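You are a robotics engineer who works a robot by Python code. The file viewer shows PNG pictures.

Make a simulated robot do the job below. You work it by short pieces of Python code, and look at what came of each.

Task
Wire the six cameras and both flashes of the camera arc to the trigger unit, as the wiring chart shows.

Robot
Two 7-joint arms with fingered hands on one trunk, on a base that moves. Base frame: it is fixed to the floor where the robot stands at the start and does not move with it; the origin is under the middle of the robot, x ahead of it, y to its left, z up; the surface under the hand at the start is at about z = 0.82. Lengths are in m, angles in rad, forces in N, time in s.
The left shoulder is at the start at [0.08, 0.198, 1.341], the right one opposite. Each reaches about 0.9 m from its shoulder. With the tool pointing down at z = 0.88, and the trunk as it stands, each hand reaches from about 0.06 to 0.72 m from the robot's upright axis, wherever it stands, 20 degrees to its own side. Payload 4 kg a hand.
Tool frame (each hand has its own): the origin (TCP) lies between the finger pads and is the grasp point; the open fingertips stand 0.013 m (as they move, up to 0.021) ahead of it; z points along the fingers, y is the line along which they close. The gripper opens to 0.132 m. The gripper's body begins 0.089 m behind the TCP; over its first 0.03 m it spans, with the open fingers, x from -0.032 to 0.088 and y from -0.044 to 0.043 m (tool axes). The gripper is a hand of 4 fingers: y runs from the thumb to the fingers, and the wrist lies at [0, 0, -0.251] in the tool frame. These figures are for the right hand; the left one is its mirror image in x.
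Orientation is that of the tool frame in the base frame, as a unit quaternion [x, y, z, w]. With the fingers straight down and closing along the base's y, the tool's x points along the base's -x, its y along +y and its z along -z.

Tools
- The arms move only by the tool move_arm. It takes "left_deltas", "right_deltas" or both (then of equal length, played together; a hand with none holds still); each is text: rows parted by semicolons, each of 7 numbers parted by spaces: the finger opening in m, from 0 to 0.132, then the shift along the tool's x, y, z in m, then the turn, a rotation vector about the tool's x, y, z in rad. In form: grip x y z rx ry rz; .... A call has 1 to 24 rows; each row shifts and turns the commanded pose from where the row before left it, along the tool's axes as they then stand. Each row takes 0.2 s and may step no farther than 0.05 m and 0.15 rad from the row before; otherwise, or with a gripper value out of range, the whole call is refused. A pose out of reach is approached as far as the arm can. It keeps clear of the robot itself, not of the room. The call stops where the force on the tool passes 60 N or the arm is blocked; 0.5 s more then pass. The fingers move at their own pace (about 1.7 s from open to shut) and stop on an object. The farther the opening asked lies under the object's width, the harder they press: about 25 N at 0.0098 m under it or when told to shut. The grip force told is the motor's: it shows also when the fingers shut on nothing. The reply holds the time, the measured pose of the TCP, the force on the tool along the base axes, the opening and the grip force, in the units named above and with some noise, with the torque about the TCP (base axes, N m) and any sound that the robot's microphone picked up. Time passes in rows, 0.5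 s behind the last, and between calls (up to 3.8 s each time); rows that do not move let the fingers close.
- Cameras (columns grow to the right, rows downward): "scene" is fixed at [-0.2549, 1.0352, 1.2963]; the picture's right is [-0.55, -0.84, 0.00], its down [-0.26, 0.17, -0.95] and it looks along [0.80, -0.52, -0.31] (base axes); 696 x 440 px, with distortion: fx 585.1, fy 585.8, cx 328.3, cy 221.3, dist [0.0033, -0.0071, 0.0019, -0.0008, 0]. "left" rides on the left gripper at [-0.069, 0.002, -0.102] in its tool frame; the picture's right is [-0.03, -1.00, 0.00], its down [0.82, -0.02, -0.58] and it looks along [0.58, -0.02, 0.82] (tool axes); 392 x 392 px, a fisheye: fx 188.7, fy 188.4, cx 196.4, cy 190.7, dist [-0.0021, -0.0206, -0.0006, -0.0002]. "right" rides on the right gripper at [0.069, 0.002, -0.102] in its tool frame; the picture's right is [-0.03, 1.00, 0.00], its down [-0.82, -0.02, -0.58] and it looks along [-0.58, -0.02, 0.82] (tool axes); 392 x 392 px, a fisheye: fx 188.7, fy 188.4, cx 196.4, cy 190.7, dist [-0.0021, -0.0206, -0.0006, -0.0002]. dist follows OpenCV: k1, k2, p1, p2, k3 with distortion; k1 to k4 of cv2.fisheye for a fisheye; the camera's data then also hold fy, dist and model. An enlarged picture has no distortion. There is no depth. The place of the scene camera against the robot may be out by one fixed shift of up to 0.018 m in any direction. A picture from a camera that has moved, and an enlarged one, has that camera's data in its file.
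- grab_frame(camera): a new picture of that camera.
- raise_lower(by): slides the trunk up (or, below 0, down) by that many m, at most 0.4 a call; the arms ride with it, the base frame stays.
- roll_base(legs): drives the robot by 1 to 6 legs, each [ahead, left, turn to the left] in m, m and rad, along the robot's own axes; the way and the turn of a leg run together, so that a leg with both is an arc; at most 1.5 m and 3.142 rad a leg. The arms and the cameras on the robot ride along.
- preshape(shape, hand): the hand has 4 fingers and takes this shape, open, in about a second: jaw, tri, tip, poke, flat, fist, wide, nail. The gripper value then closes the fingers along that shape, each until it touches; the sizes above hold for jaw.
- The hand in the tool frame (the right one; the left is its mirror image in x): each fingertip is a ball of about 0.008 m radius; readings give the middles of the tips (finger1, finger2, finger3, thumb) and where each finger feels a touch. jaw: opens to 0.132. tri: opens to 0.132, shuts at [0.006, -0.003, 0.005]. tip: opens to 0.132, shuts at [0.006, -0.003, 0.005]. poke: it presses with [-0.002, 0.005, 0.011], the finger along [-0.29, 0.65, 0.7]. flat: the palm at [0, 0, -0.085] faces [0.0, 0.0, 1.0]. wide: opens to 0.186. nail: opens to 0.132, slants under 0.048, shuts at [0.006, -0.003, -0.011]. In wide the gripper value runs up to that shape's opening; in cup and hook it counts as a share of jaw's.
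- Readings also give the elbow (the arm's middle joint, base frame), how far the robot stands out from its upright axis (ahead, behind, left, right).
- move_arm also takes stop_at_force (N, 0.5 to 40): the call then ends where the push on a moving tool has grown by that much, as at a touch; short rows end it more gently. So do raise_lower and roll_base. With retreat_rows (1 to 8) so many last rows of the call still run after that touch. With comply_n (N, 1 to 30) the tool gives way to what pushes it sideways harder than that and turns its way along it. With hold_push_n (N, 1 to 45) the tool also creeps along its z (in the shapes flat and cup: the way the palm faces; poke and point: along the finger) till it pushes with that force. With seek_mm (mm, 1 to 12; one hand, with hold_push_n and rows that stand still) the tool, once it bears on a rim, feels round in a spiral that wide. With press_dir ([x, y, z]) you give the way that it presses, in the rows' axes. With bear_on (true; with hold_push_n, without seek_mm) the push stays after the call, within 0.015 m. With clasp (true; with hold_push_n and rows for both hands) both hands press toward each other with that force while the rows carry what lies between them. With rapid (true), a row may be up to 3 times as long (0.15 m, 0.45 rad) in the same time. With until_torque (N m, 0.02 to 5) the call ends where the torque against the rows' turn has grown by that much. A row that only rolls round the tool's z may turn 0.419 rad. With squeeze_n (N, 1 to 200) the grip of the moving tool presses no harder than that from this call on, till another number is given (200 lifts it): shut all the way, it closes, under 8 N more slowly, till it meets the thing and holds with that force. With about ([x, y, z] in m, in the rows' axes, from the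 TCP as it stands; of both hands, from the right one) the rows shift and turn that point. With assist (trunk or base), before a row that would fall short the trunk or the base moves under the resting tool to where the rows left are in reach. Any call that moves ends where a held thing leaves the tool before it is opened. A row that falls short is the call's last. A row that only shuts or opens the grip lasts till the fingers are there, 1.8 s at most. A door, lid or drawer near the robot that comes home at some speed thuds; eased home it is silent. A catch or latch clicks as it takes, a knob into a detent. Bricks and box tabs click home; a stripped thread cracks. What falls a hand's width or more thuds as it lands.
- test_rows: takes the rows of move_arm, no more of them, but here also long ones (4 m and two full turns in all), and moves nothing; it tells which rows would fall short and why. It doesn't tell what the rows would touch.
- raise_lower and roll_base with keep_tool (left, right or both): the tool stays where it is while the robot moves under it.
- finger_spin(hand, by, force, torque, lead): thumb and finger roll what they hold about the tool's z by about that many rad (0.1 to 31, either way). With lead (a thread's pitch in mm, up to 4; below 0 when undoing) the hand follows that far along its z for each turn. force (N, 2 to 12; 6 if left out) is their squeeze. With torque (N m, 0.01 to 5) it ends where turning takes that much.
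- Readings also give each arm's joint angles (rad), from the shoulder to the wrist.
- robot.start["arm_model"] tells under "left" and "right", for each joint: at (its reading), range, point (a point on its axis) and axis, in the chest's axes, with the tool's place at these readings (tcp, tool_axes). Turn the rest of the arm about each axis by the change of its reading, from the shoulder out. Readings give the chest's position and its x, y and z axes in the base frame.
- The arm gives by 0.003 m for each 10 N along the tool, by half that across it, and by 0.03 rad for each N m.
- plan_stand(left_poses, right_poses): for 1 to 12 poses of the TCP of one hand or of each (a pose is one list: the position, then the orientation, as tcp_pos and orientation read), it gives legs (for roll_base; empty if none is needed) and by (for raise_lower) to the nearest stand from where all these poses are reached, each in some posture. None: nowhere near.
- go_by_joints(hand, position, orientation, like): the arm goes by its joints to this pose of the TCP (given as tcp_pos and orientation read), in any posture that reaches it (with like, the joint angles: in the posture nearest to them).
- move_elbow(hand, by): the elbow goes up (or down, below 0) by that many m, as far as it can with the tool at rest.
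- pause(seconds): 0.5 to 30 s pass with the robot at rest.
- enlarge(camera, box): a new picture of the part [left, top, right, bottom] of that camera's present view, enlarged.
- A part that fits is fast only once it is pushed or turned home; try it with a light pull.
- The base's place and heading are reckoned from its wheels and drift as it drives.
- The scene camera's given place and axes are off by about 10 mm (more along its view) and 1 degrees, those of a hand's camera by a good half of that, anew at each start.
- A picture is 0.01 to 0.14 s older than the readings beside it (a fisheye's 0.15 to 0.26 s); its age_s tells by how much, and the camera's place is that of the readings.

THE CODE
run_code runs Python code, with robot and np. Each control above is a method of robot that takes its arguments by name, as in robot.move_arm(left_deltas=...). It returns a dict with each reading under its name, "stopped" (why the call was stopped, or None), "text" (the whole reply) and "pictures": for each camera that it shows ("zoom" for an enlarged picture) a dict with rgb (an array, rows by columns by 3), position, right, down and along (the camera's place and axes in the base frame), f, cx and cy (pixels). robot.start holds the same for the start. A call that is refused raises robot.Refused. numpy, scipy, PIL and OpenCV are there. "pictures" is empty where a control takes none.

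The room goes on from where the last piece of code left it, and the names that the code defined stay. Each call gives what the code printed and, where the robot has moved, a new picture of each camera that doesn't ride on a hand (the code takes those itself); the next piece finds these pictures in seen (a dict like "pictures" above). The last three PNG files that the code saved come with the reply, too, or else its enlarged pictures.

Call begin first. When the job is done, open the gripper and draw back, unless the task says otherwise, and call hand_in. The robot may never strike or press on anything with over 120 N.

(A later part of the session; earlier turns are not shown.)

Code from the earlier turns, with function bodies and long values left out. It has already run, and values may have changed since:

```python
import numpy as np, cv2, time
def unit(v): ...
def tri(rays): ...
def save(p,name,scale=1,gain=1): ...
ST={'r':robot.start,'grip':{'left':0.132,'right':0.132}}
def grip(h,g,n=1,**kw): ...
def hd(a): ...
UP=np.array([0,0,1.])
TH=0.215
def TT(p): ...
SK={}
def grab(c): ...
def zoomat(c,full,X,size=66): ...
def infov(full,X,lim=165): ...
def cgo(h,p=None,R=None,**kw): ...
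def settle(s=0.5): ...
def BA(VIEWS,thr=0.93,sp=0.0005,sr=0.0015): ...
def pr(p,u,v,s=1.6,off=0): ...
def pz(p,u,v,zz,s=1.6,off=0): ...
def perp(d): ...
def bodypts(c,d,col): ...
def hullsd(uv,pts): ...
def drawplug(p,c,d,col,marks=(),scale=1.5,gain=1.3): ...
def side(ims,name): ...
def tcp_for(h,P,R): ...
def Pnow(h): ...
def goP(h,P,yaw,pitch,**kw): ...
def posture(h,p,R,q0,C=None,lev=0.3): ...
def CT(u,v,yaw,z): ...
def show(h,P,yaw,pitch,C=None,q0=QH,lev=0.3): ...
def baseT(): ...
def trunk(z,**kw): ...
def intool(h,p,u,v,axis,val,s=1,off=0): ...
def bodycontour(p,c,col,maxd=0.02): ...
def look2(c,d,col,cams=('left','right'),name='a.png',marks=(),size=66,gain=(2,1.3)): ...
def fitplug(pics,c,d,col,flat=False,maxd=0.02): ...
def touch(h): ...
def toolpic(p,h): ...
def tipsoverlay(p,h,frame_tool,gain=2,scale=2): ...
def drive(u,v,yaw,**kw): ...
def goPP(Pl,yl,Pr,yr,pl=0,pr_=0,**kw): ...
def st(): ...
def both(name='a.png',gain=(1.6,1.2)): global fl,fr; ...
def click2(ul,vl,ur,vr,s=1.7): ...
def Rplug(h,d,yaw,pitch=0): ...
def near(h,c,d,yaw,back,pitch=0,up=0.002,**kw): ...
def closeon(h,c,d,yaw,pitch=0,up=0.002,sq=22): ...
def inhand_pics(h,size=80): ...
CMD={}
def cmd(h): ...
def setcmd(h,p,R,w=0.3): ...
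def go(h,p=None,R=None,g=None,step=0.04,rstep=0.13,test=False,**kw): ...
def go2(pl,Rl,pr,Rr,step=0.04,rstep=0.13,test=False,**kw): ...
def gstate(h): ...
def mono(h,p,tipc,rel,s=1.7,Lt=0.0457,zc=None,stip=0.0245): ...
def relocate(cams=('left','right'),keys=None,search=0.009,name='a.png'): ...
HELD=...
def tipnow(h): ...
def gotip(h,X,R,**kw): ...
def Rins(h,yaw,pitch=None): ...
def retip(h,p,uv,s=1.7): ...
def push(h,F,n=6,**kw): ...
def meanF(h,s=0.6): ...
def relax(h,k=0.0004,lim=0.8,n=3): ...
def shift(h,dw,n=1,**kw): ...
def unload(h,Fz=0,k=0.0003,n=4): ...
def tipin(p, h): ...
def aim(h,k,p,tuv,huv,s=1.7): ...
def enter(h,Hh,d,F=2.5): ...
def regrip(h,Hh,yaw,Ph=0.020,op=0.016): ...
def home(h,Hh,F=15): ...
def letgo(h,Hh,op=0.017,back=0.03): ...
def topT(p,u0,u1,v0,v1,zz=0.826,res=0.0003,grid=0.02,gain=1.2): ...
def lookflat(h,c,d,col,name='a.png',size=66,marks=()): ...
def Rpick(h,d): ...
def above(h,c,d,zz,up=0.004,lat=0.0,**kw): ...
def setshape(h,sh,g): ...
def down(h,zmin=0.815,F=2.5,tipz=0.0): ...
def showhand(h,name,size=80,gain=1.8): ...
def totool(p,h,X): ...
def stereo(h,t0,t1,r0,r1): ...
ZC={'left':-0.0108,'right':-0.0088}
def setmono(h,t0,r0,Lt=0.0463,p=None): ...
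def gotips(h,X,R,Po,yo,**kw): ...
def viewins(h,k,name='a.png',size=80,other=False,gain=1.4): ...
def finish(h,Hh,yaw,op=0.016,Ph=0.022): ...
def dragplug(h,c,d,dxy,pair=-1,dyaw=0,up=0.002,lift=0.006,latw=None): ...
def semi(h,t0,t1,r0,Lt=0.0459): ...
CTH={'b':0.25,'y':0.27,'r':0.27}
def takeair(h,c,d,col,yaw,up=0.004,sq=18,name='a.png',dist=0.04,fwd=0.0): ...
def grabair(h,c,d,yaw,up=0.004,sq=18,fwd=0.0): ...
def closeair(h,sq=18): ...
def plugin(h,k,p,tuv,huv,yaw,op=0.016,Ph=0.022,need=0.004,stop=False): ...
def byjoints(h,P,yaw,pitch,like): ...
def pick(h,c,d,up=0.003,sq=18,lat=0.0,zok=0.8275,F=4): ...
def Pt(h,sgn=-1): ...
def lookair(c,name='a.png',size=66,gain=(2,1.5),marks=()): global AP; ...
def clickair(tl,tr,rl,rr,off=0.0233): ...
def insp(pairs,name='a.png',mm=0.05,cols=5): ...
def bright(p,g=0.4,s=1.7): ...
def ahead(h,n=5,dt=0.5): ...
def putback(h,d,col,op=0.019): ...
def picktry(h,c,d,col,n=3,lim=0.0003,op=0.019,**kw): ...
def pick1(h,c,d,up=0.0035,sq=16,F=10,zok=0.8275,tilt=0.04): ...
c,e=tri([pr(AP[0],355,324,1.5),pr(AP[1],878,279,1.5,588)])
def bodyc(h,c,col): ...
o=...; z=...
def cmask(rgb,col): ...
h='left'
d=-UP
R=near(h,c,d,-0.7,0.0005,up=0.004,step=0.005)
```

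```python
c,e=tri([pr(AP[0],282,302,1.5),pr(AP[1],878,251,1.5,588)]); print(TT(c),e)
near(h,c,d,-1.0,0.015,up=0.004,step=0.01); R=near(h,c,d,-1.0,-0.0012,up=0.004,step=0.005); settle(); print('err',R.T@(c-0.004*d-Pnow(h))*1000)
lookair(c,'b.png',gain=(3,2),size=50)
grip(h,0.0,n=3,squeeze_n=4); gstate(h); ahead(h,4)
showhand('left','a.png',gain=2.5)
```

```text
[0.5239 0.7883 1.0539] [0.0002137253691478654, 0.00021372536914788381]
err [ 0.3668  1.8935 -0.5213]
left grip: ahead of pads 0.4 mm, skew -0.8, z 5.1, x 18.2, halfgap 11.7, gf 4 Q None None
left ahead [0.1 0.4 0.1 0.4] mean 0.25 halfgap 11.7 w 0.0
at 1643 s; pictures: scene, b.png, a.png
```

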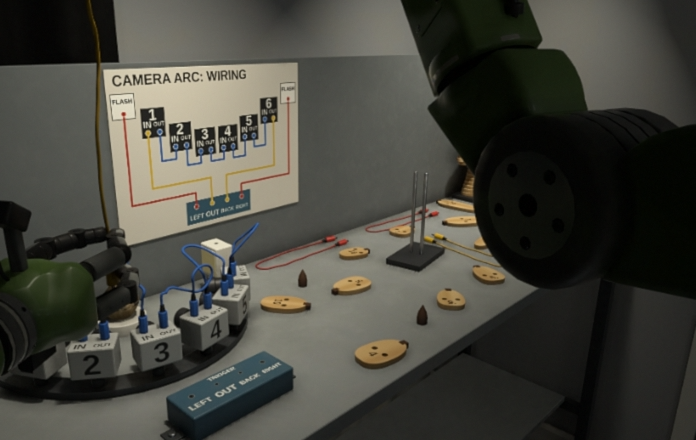

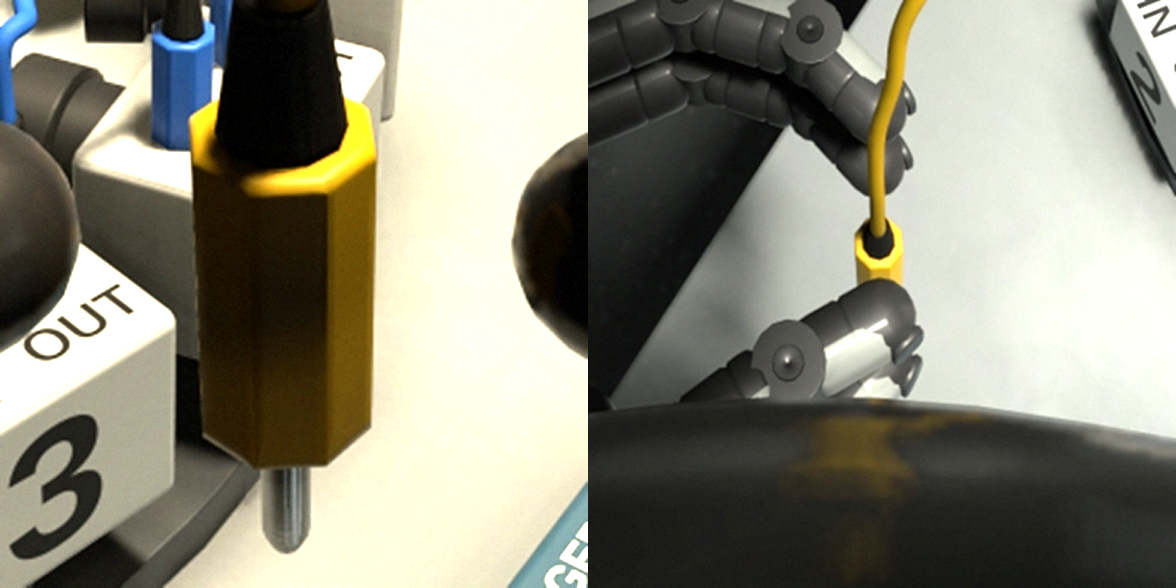

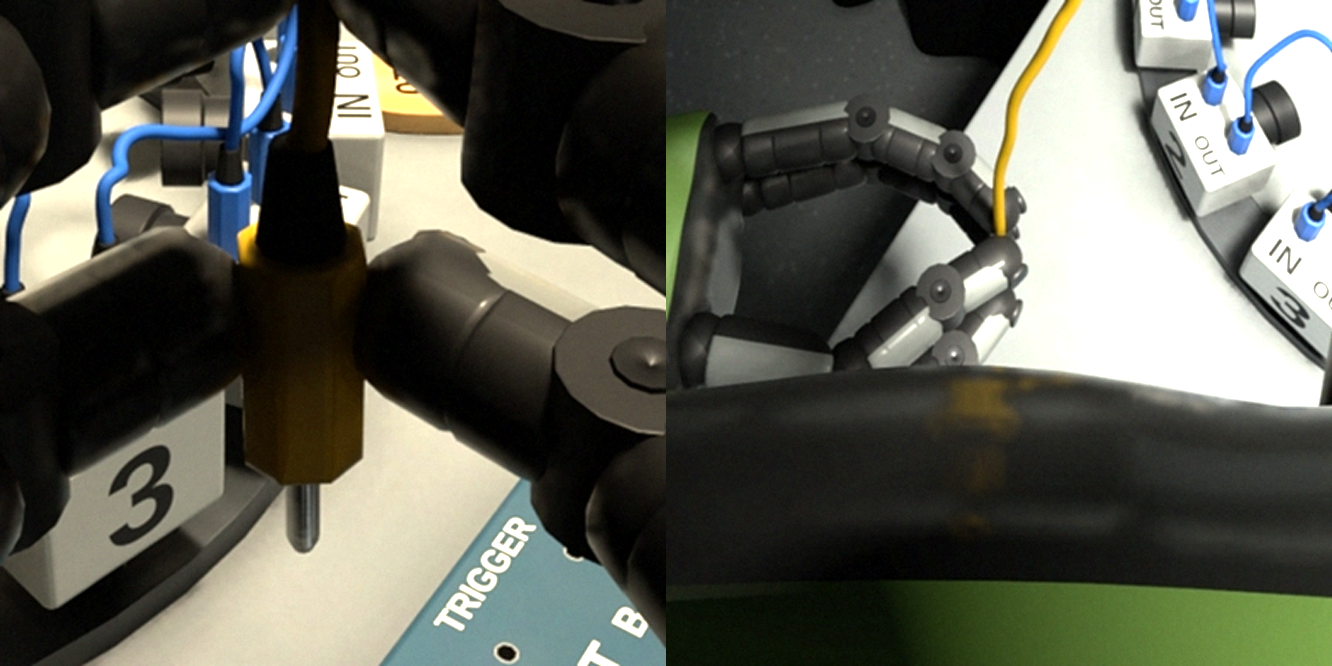

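```python
grip('left',0.0,n=2,squeeze_n=12); ahead('left',3)
ZC['left']=0.0052
setmono('left',(303,538),(305,145))
print({k:np.round(TT(SK[k]),3).tolist() for k in ['1I','1O','FL','TO','TL']})
for b in [(0.08,0.98,-0.35,1.28),(0.05,0.95,-0.2,1.28),(0.1,0.95,-0.45,1.28)]:
    C=CT(*b); print(b)
    show('left',(0.758,0.804,0.92),-1.25,0,C=C)
    show('right',(0.56,0.63,1.0),0.1,0,C=C)
for b in [(-0.15,0.85,0,1.22),(-0.12,0.85,-0.1,1.2),(-0.15,0.75,0,1.22)]:
    C=CT(*b); print(b)
    show('right',(0.54,0.655,0.875),0.25,0,C=C)
```

```text
left ahead [0.3 0.3 0.4] mean 0.37 halfgap 11.0 w 0.0
left mono (array([0.0489, 0.    , 0.0026]), array([ 0.9955, -0.0295, -0.0905]))
{'1I': [0.762, 0.801, 0.897], '1O': [0.737, 0.788, 0.897], 'FL': [0.836, 0.822, 0.919], 'TO': [0.542, 0.658, 0.856], 'TL': [0.543, 0.696, 0.856]}
(0.08, 0.98, -0.35, 1.28)
left (0.758, 0.804, 0.92) -1.25 q [ 0.16  0.26  0.29  0.95  1.95 -1.24  0.27] err 0.0000 mg 0.75 elbow [0.38 1.11 1.  ] wrist [0.68 1.05 0.94]
right (0.56, 0.63, 1.0) 0.1 q [ 0.25 -0.35  0.37  1.86  1.45 -0.89  0.7 ] err 0.0000 mg 0.70 elbow [0.07 0.78 0.96] wrist [0.32 0.61 1.02]
(0.05, 0.95, -0.2, 1.28)
left (0.758, 0.804, 0.92) -1.25 q [ 0.05  0.61  0.01  0.78  2.02 -1.3   0.17] err 0.0000 mg 0.46 elbow [0.39 1.09 1.03] wrist [0.68 1.05 0.94]
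right (0.56, 0.63, 1.0) 0.1 q [ 0.32 -0.35  0.28  1.96  1.36 -0.81  0.74] err 0.0000 mg 0.60 elbow [0.06 0.76 0.95] wrist [0.32 0.61 1.02]
(0.1, 0.95, -0.45, 1.28)
left (0.758, 0.804, 0.92) -1.25 q [ 0.34  0.03  0.48  1.02  1.97 -1.35  0.35] err 0.0000 mg 0.90 elbow [0.37 1.08 0.98] wrist [0.68 1.05 0.94]
right (0.56, 0.63, 1.0) 0.1 q [ 0.06 -0.35  0.29  1.95  1.35 -0.79  0.74] err 0.0000 mg 0.61 elbow [0.06 0.75 0.95] wrist [0.32 0.61 1.02]
(-0.15, 0.85, 0, 1.22)
right (0.54, 0.655, 0.875) 0.25 q [ 0.15 -0.21  0.71  1.08  1.67 -0.46  0.13] err 0.0000 mg 0.94 elbow [0.   0.64 0.93] wrist [0.3  0.59 0.89]
(-0.12, 0.85, -0.1, 1.2)
right (0.54, 0.655, 0.875) 0.25 q [ 0.03 -0.34  0.91  1.02  1.62 -0.44  0.18] err 0.0000 mg 0.75 elbow [0.   0.64 0.92] wrist [0.3  0.59 0.89]
(-0.15, 0.75, 0, 1.22)
right (0.54, 0.655, 0.875) 0.25 q [-0.12 -0.23  0.72  1.08  1.58 -0.15  0.06] err 0.0000 mg 0.93 elbow [0.   0.56 0.93] wrist [0.3  0.59 0.89]
at 1645 s; pictures: scene
```

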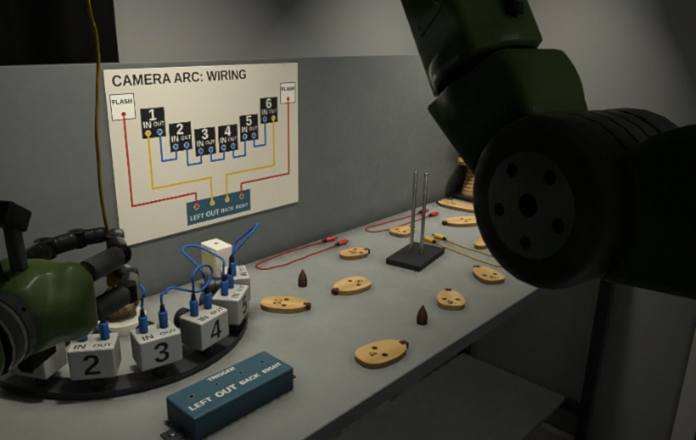

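```python
goPP((0.57,0.93,1.11),-0.95,(0.49,0.76,1.31),0.5,0,0.08,step=0.015,rstep=0.06)
goPP((0.607,1.01,1.16),-0.9,(0.489,0.754,1.17),0.45,step=0.015,rstep=0.06); settle(1)
ahead('left',2); ahead('right',2); st(); both('a.png'); showhand('right','b.png')
```

```text
left ahead [0.9 0.6] mean 0.72 halfgap 11.0 w 0.0
right ahead [-0.5 -0.5] mean -0.52 halfgap 10.8 w 0.0
left P [0.6065 1.0105 1.1602] yaw -0.90 pitch 0.00 q [0.155, 0.126, 0.66, 1.058, 1.765, -1.258, 0.663] F [-0.2, 0.4, 0.5] w 0.0 touch [None, [0.0174, 0.0061, 0.0056], [0.0191, -0.0063, 0.0044], None]
right P [0.4887 0.7552 1.17  ] yaw 0.45 pitch 0.00 q [0.314, -0.525, 0.885, 1.599, 1.463, -0.983, 0.789] F [0.3, -0.1, 0.5] w 0.0 touch [None, [-0.018, 0.0059, -0.0117], [-0.0178, -0.0056, -0.0127], None]
t 1653.2 base [-0.1043  0.9414 -0.007   1.3945] []
at 1653 s; pictures: scene, a.png, b.png
```

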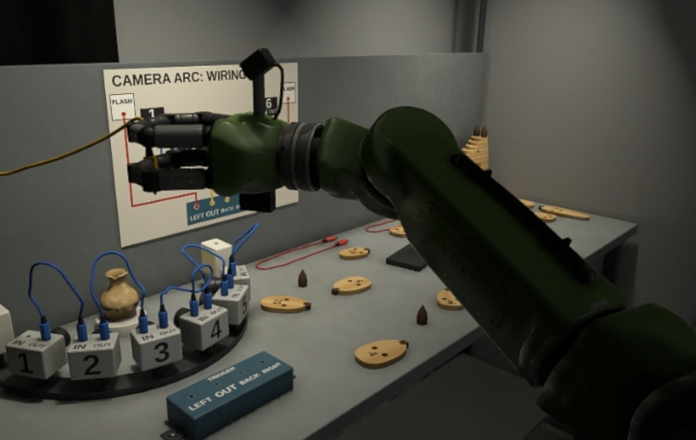

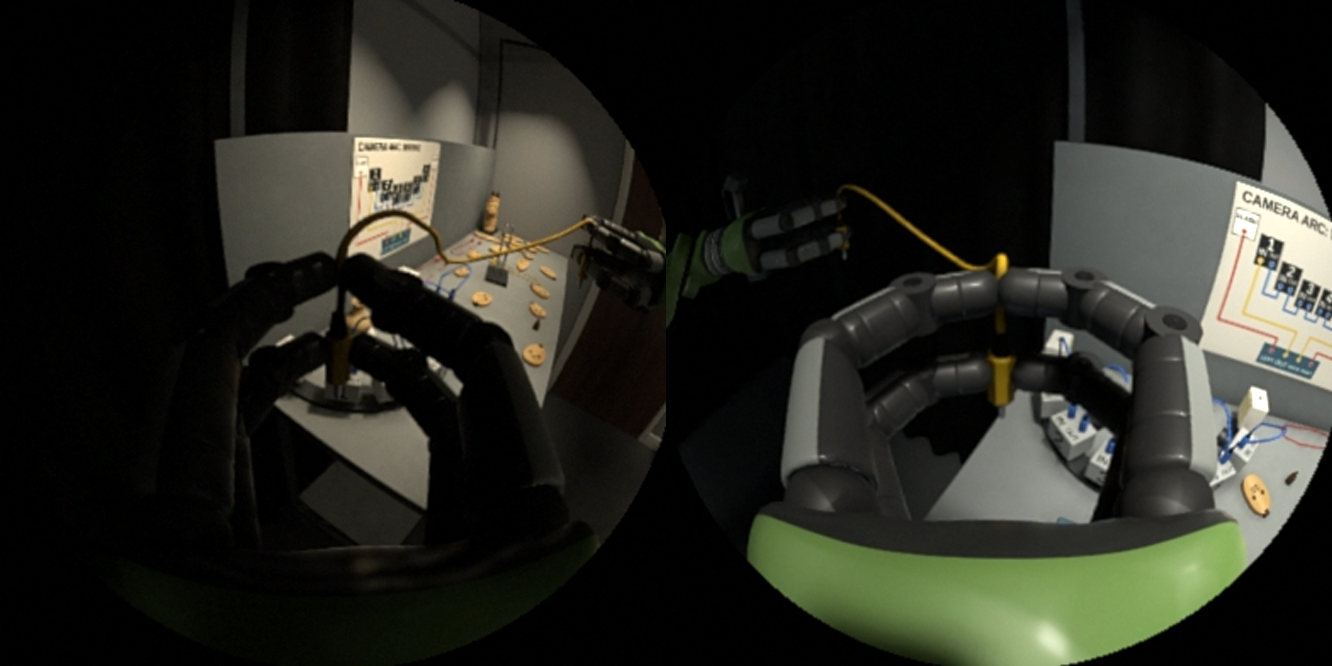

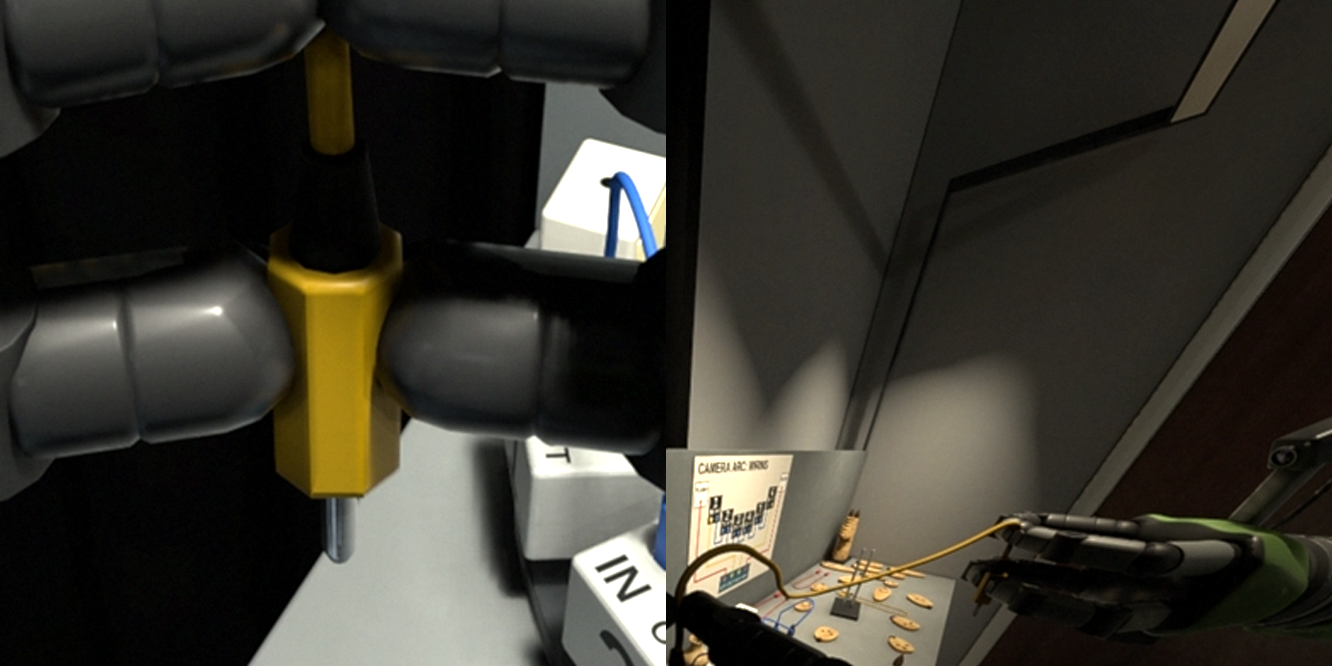

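```python
setmono('right',(340,548),(332,150))
grip('left',0.0,n=1,squeeze_n=8); ahead('left',8,0.8); showhand('left','a.png',gain=3)
```

```text
right mono (array([-0.0443, -0.0001, -0.0107]), array([-0.9978, -0.0029, -0.0656]))
left ahead [0.6 0.4 0.4 0.3 0.3 0.1 1.3 0.1] mean 0.46 halfgap 11.0 w 0.0
at 1660 s; pictures: scene, a.png
```

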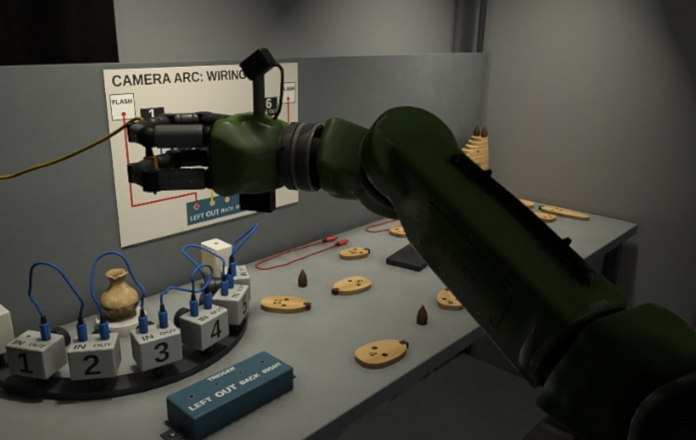

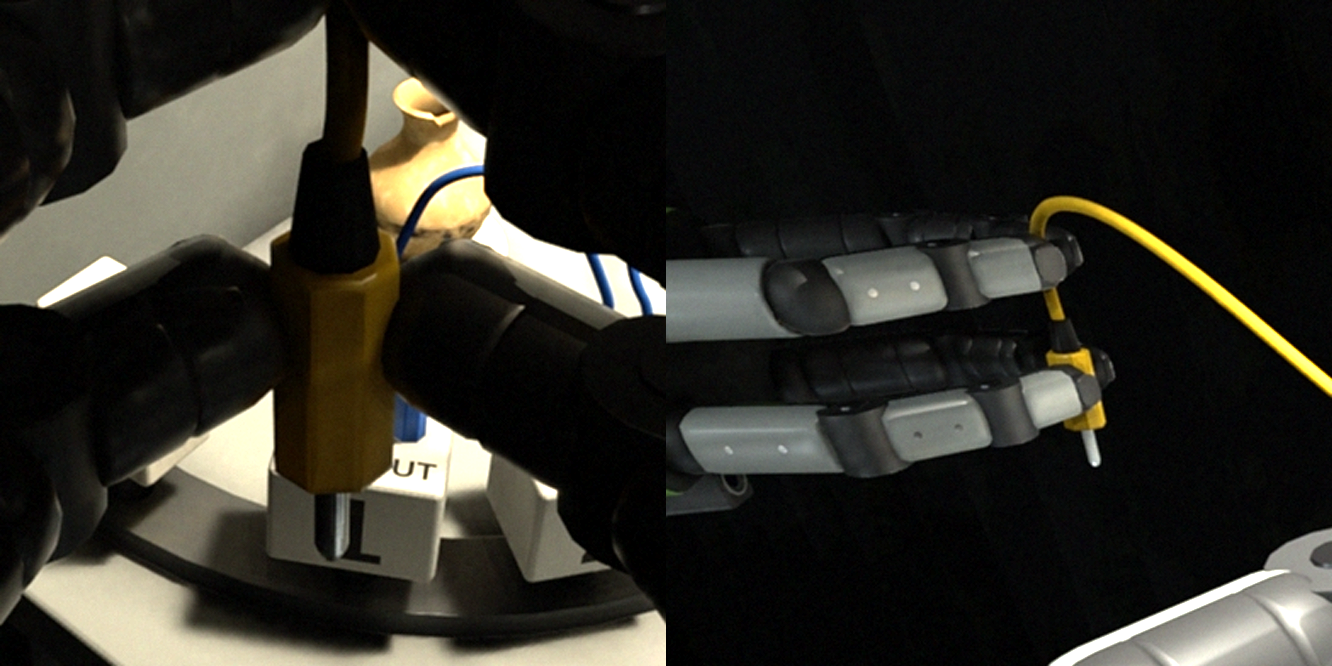

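```python
m=HELD['left']; stereo('left',(331,545),(1095,461),(335,150),(1058,321)); semi('left',(331,545),(1095,461),(335,150))
drive(0.07,0.98,-0.35); CMD.clear()
trunk(1.28); settle(); CMD.clear(); st(); ahead('left',2)
relocate(keys=['FL','1I','TL','TO','TB','TR','FR'],search=0.015,name='b.png'); both('a.png')
```

```text
left tip [0.0457 0.0007 0.0023] dir [ 0.9973 -0.0191 -0.0705] len 0.0457 axis z at pads 0.0041 miss 1.82 1.28
left stereo tip [0.0457 0.0007 0.0023] used (array([ 0.0476, -0.0001,  0.0018]), array([ 0.9951, -0.0261, -0.095 ])) miss 1.82
base [ 0.0724  0.983  -0.356   1.395 ]
left P [0.7617 0.8038 1.0451] yaw -1.25 pitch 0.00 q [0.155, 0.127, 0.656, 1.056, 1.766, -1.257, 0.658] F [-0.9, -0.2, -0.2] w 0.0 touch [None, [0.0187, 0.0056, 0.0051], [0.0199, -0.0059, 0.005], None]
right P [0.5639 0.6042 1.0547] yaw 0.10 pitch 0.00 q [0.314, -0.518, 0.873, 1.602, 1.464, -0.983, 0.787] F [-0.8, 0.2, -0.3] w 0.0 touch [None, [-0.0182, 0.0061, -0.0121], [-0.0178, -0.0062, -0.012], None]
t 1671.0 base [ 0.0724  0.983  -0.356   1.2807] []
left ahead [ 0.7 -0.2] mean 0.27 halfgap 11.0 w 0.0
shift [-0.0005 -0.0058] rot 0.0000 [('l1I', [0.0, -0.0])]
at 1672 s; pictures: scene, b.png, a.png
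```

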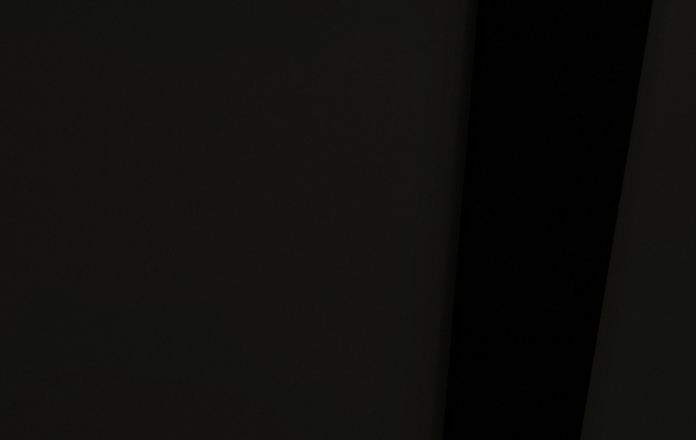

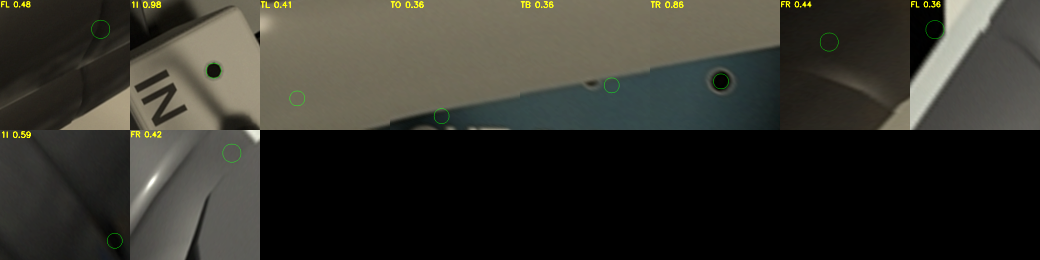

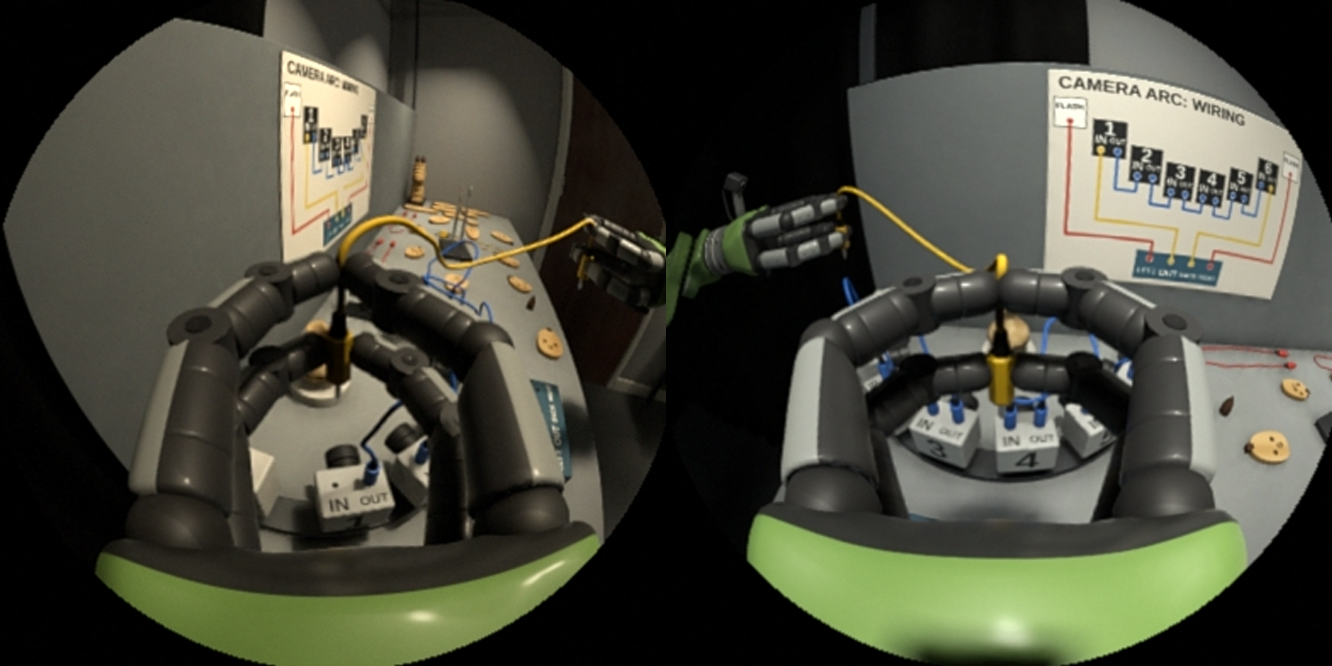

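```python
HELD['left']=(np.array([0.0483,0.0,0.0022]),unit(np.array([0.9955,-0.027,-0.088])))
Ri=Rins('left',-1.28,pitch=-0.06); Pw=(0.565,0.615,1.04)
gotips('left',SK['1I']+0.03*UP-0.02*hd(TH-1.28),Ri,Pw,0.1,step=0.012)
gotips('left',SK['1I']+0.009*UP,Ri,Pw,0.1,step=0.006); settle()
st(); gstate('left'); both('b.png'); pics=viewins('left','1I',gain=2)
```

```text
left P [0.76   0.793  0.9348] yaw -1.28 pitch -0.06 q [0.145, 0.286, 0.358, 0.829, 2.046, -1.274, 0.187] F [-0.5, -0.2, -0.4] w 0.0 touch [None, [0.018, 0.0064, 0.0042], [0.0187, -0.006, 0.0047], None]
right P [0.5629 0.6149 1.0398] yaw 0.10 pitch -0.00 q [0.288, -0.531, 0.84, 1.607, 1.47, -0.937, 0.733] F [-0.2, 0.8, -0.6] w 0.0 touch [None, [-0.0183, 0.0069, -0.0118], [-0.0177, -0.0061, -0.0118], None]
t 1676.5 base [ 0.0724  0.983  -0.356   1.2807] []
left grip: ahead of pads -0.1 mm, skew -0.5, z 4.5, x 18.3, halfgap 11.0, gf 8 Q None None
at 1677 s; pictures: scene, b.png, a.png
```

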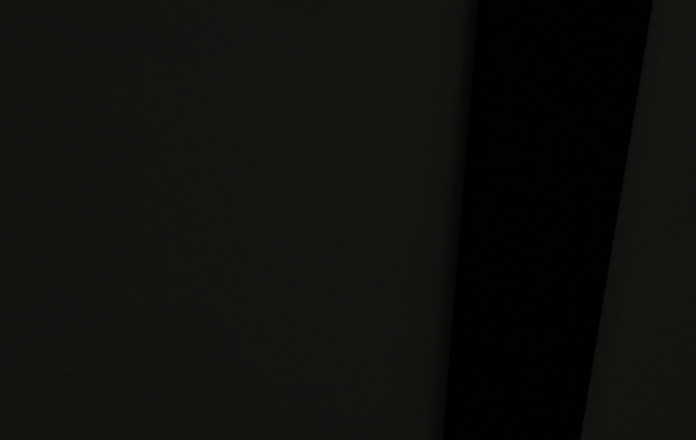

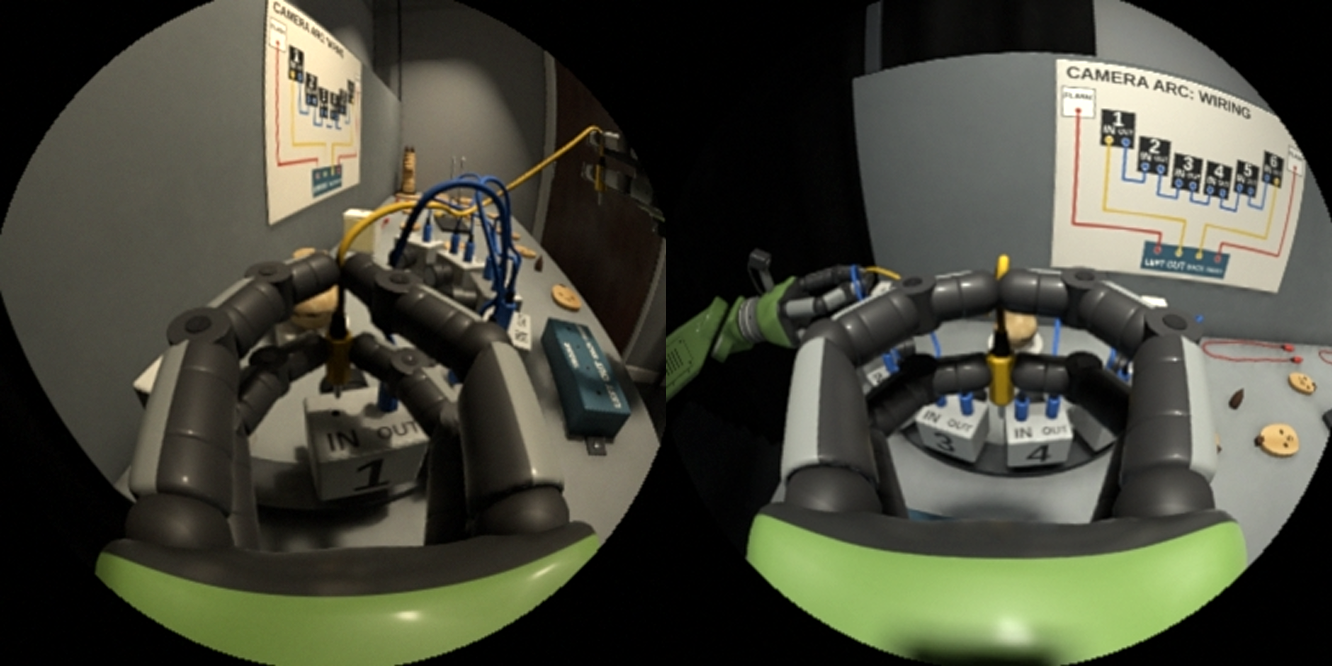

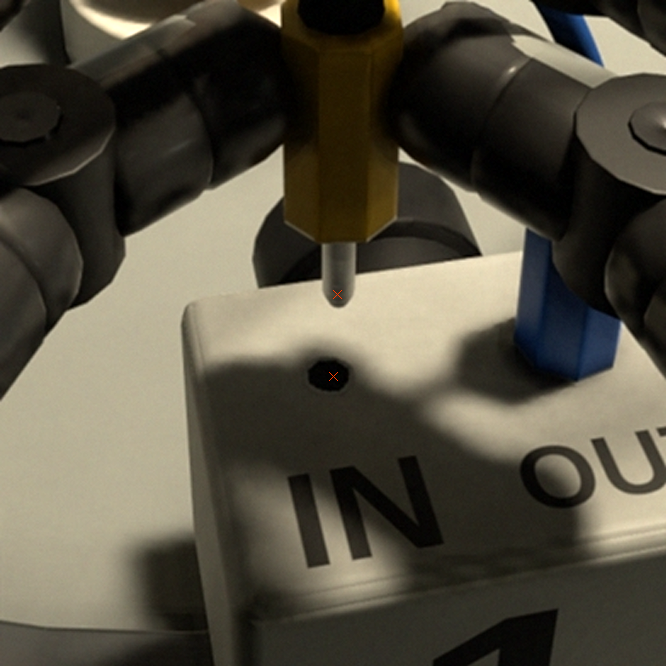

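```python
grip('left',0.0,n=1,squeeze_n=12)
ok=plugin('left','1I',pics[0],(338,293),(328,379),-1.28,op=0.017,need=0.003); print(ok); st(); both('b.png')
```

```text
hole-tip [ -0.2684   2.6072 -10.7384] hole-map [0.2352 0.6732 0.    ]
STOP stopped in row 17 (left hand): the force on the tool changed by as much as was asked; the commanded pose now lies on the row's line, as far along as the tool got
tip depth -3.3 F [-0.22, -0.34, 0.69]
moved [-0.4 -0.4 -2.9] F [-0.21, -0.29, 3.46] [-0.4, -0.9, 4.3] M [-0.06, 0.0, -0.01] []
left grip: ahead of pads 0.1 mm, skew 0.7, z 4.6, x 18.6, halfgap 11.0, gf 11 Q None None
depth -4.5 P above top 22.4
 unloaded F [ 0.5  -0.38  2.96] P z 0.9208
 regrip err [0.2448 0.0935 0.4709]
left grip: ahead of pads -0.1 mm, skew 0.2, z 5.4, x 18.6, halfgap 11.4, gf 5 Q None None
 F [-0.07 -0.48  0.49]
moved [-0.4  0.3 -5.5] F [-2.85, 0.19, 10.62] [-3.3, 0.2, 13.4] M [-0.07, -0.03, -0.03] []
left grip: ahead of pads 0.0 mm, skew -0.1, z 4.6, x 18.3, halfgap 9.9, gf 24 Q None None
no snap P above top 16.3 [None, [0.0178, 0.0069, 0.0046], [0.0188, -0.0051, 0.0047], None]
False
left P [0.7596 0.795  0.9135] yaw -1.28 pitch -0.01 q [0.147, 0.323, 0.323, 0.78, 2.018, -1.276, 0.175] F [-3.3, 0.2, 13.4] w 0.0 touch [None, [0.0178, 0.0069, 0.0046], [0.0188, -0.0051, 0.0047], None]
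right P [0.5637 0.6142 1.041 ] yaw 0.10 pitch -0.00 q [0.288, -0.527, 0.84, 1.604, 1.468, -0.937, 0.733] F [-0.2, -0.7, -0.2] w 0.0 touch [None, [-0.0181, 0.0057, -0.0121], [-0.0179, -0.0056, -0.0116], None]
t 1696.1 base [ 0.0724  0.983  -0.356   1.281 ] []
at 1696 s; pictures: scene, a.png, b.png
```

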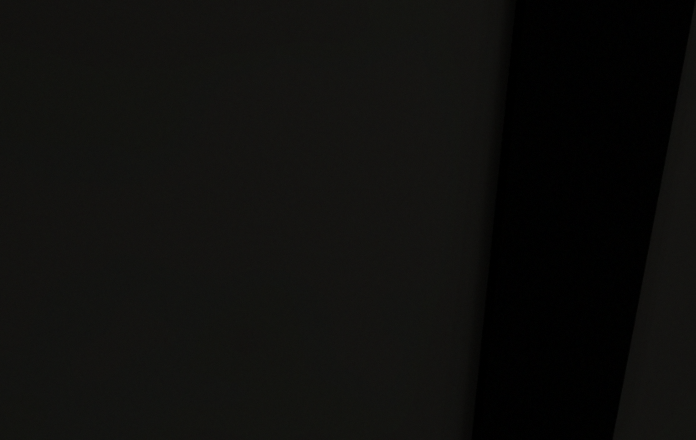

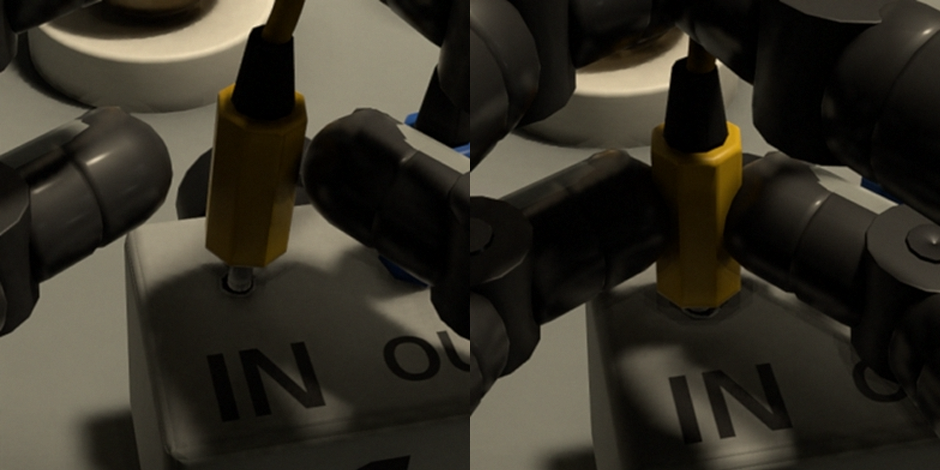

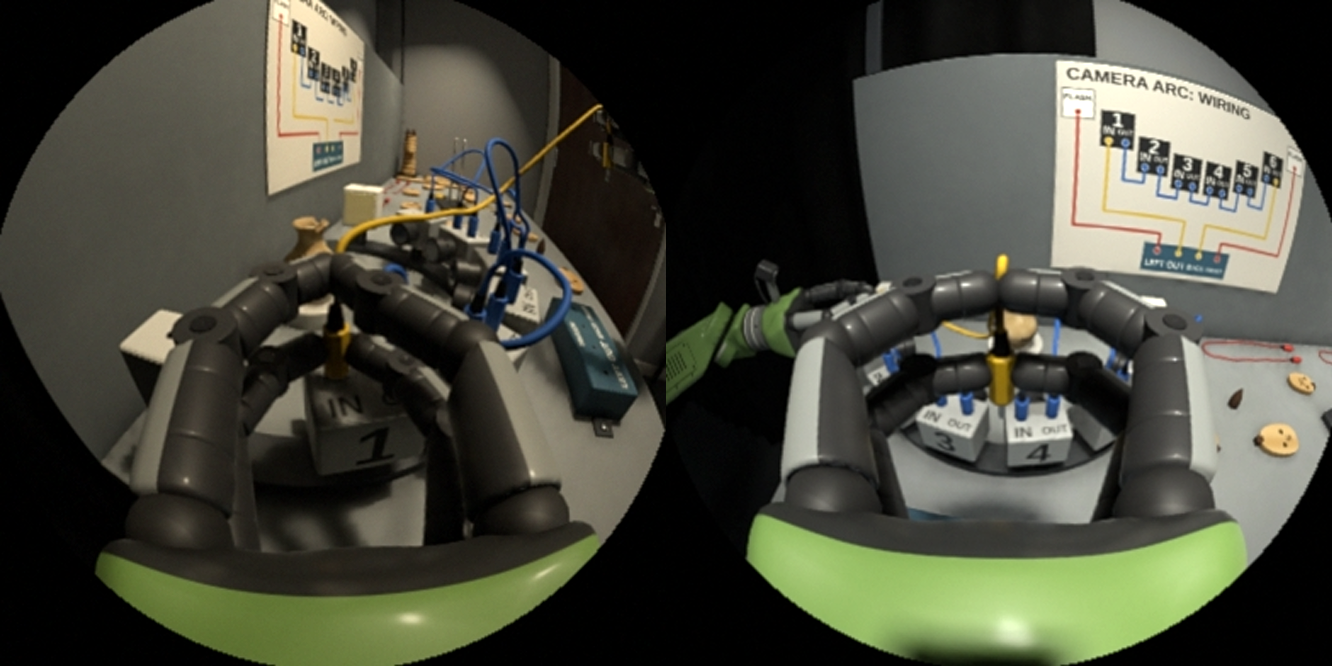

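```python
ok=finish('left',ST['H'],-1.28,op=0.015,Ph=0.020); print(ok); st()
```

```text
unloaded F [0.15 0.44 2.9 ] P z 0.9143
 regrip err [-0.9589  1.0913  0.4845]
left grip: ahead of pads -0.3 mm, skew 1.3, z 5.5, x 17.8, halfgap 11.4, gf 5 Q None None
 F [0.36 0.   0.11]
moved [ 0.6 -0.2 -5.2] F [-1.25, 0.44, 11.41] [-2.6, 1.3, 15.0] M [-0.07, -0.01, 0.01] ['heard: snap']
left grip: ahead of pads -0.0 mm, skew 0.3, z 4.6, x 18.3, halfgap 10.4, gf 23 Q None None
SNAP P above top 14.5 [None, [0.0182, 0.0052, 0.0048], [0.0185, -0.006, 0.0045], None]
 unloaded F [ 0.92 -0.2   6.53] P z 0.9121
True
left P [0.7498 0.825  0.9112] yaw -1.28 pitch 0.00 q [0.204, 0.225, 0.379, 0.866, 1.995, -1.337, 0.262] F [0.0, 0.6, 0.5] w 0.0152 touch None
right P [0.5647 0.6137 1.0394] yaw 0.10 pitch -0.00 q [0.288, -0.531, 0.84, 1.607, 1.47, -0.937, 0.733] F [-0.2, 0.6, -0.8] w 0.0 touch [None, [-0.018, 0.006, -0.0122], [-0.0183, -0.0061, -0.012], None]
t 1716.8 base [ 0.0724  0.983  -0.356   1.2803] []
at 1717 s; pictures: scene, a.png
```

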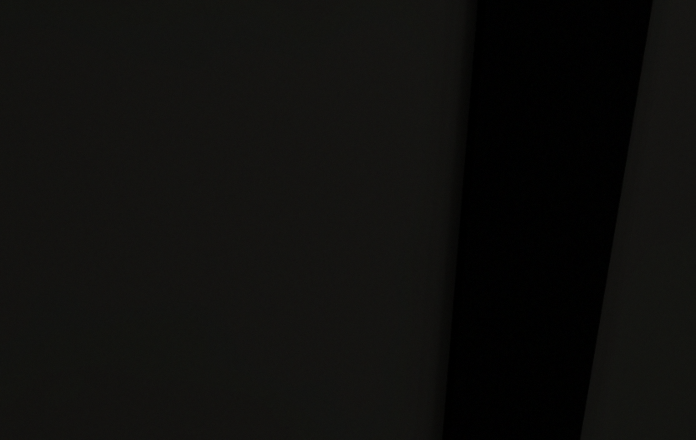

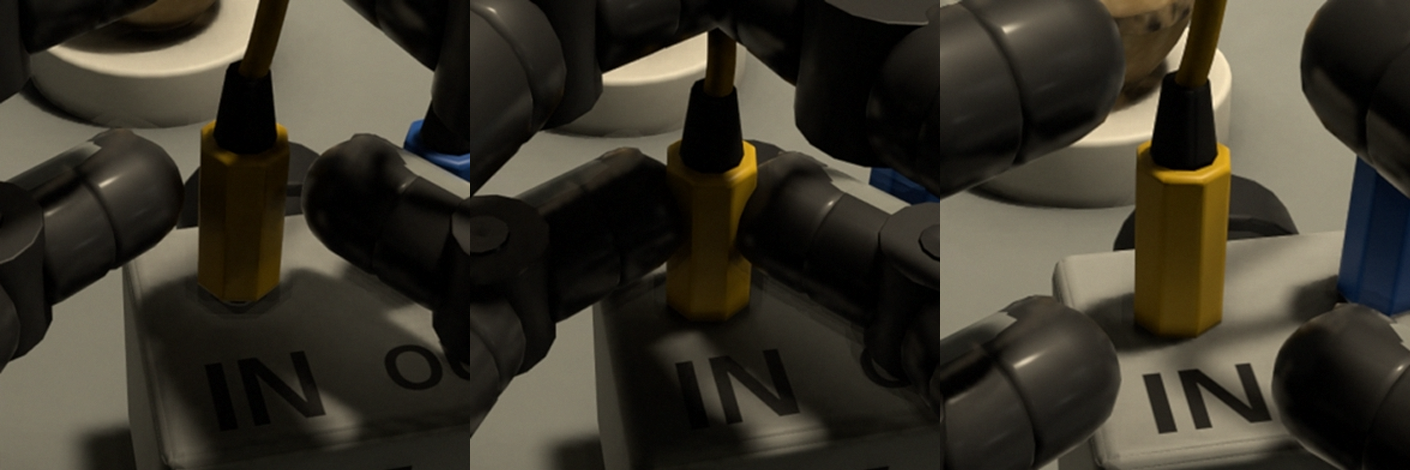

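```python
goP('left',(0.735,0.875,0.918),-1.28,0,step=0.008,stop_at_force=4); both('b.png')
goP('left',(0.70,0.95,0.97),-1.2,0,step=0.015,stop_at_force=4); settle(); both('a.png'); st()
```

```text
left P [0.6997 0.9491 0.9709] yaw -1.20 pitch 0.00 q [0.482, -0.145, 0.618, 1.246, 2.007, -1.592, 0.623] F [-0.8, 1.2, 0.6] w 0.0152 touch None
right P [0.5647 0.6138 1.0394] yaw 0.10 pitch -0.00 q [0.288, -0.531, 0.84, 1.606, 1.468, -0.937, 0.733] F [-0.6, 0.1, 0.2] w 0.0 touch [None, [-0.0176, 0.0063, -0.0116], [-0.0178, -0.006, -0.0124], None]
t 1724.2 base [ 0.0724  0.983  -0.356   1.2811] []
at 1724 s; pictures: scene, b.png, a.png
```

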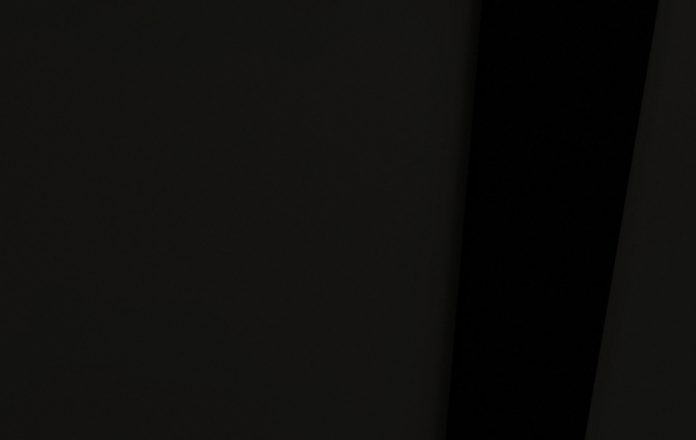

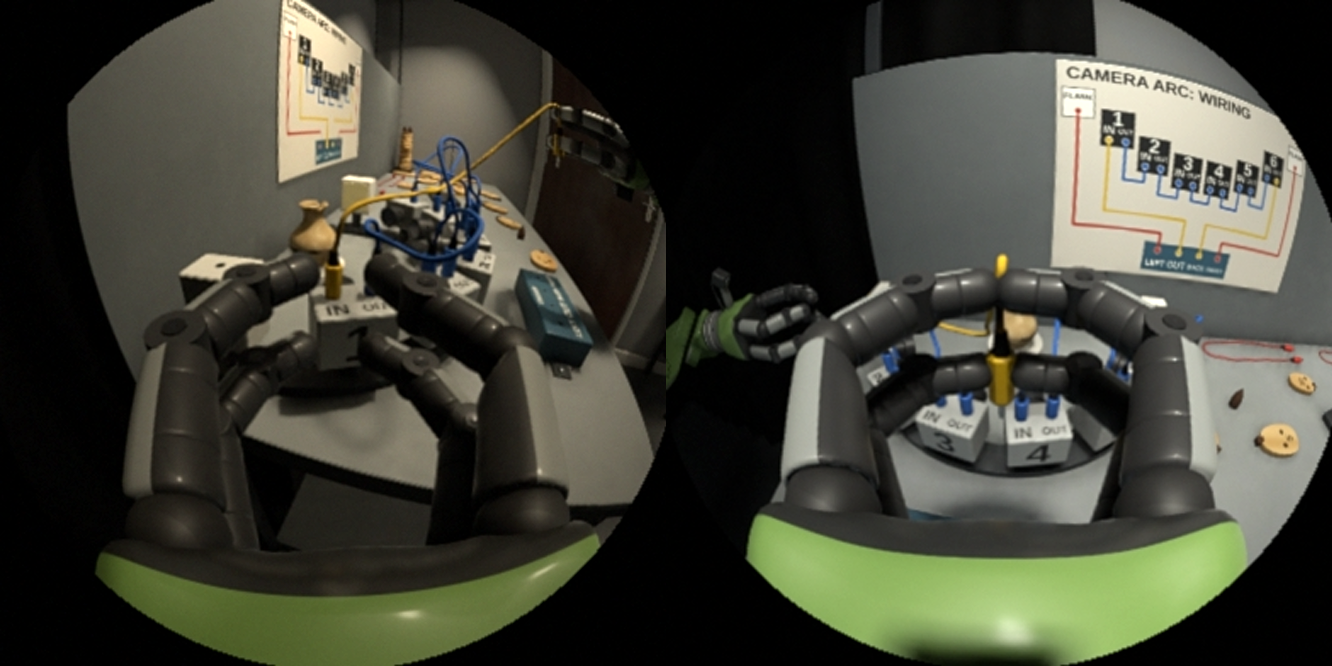

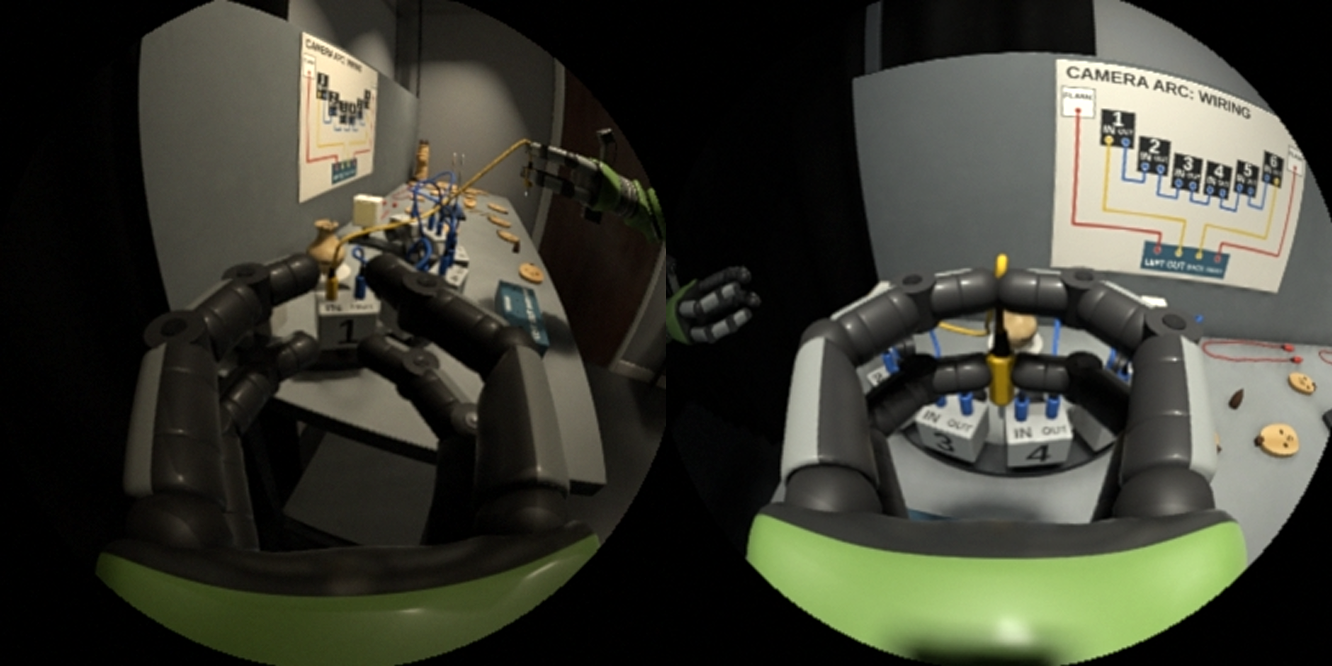

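```python
goP('left',(0.70,0.95,1.04),-1.1,0,step=0.02)
goP('right',(0.56,0.64,1.02),0.15,0,step=0.01)
drive(-0.13,0.85,0.0,keep_tool='right'); CMD.clear()
trunk(1.22,keep_tool='right'); settle(); CMD.clear(); st(); ahead('right',2)
goP('right',(0.535,0.65,0.96),0.25,0,step=0.01,stop_at_force=4); settle()
relocate(keys=['TL','TO','TB','TR'],search=0.015,name='b.png'); both('a.png')
```

```text
base [-0.1232  0.8522 -0.002   1.2809]
left P [0.473  1.0372 0.9787] yaw -0.75 pitch -0.00 q [0.461, -0.227, 0.677, 1.482, 1.859, -1.459, 0.803] F [-0.8, 1.5, -0.3] w 0.0152 touch None
right P [0.5612 0.6401 1.02  ] yaw 0.15 pitch 0.00 q [0.14, -0.353, 1.007, 1.302, 0.817, -0.557, 1.094] F [-1.1, -0.1, 0.4] w 0.0 touch [None, [-0.0177, 0.0062, -0.0121], [-0.0177, -0.0057, -0.0127], None]
t 1735.1 base [-0.1233  0.8522 -0.002   1.2256] []
right ahead [-0.1 -0.2] mean -0.15 halfgap 10.8 w 0.0
shift [-0.0034  0.0012] rot 0.0000 [('lTR', [0.0, 0.0])]
at 1740 s; pictures: scene, b.png, a.png
```

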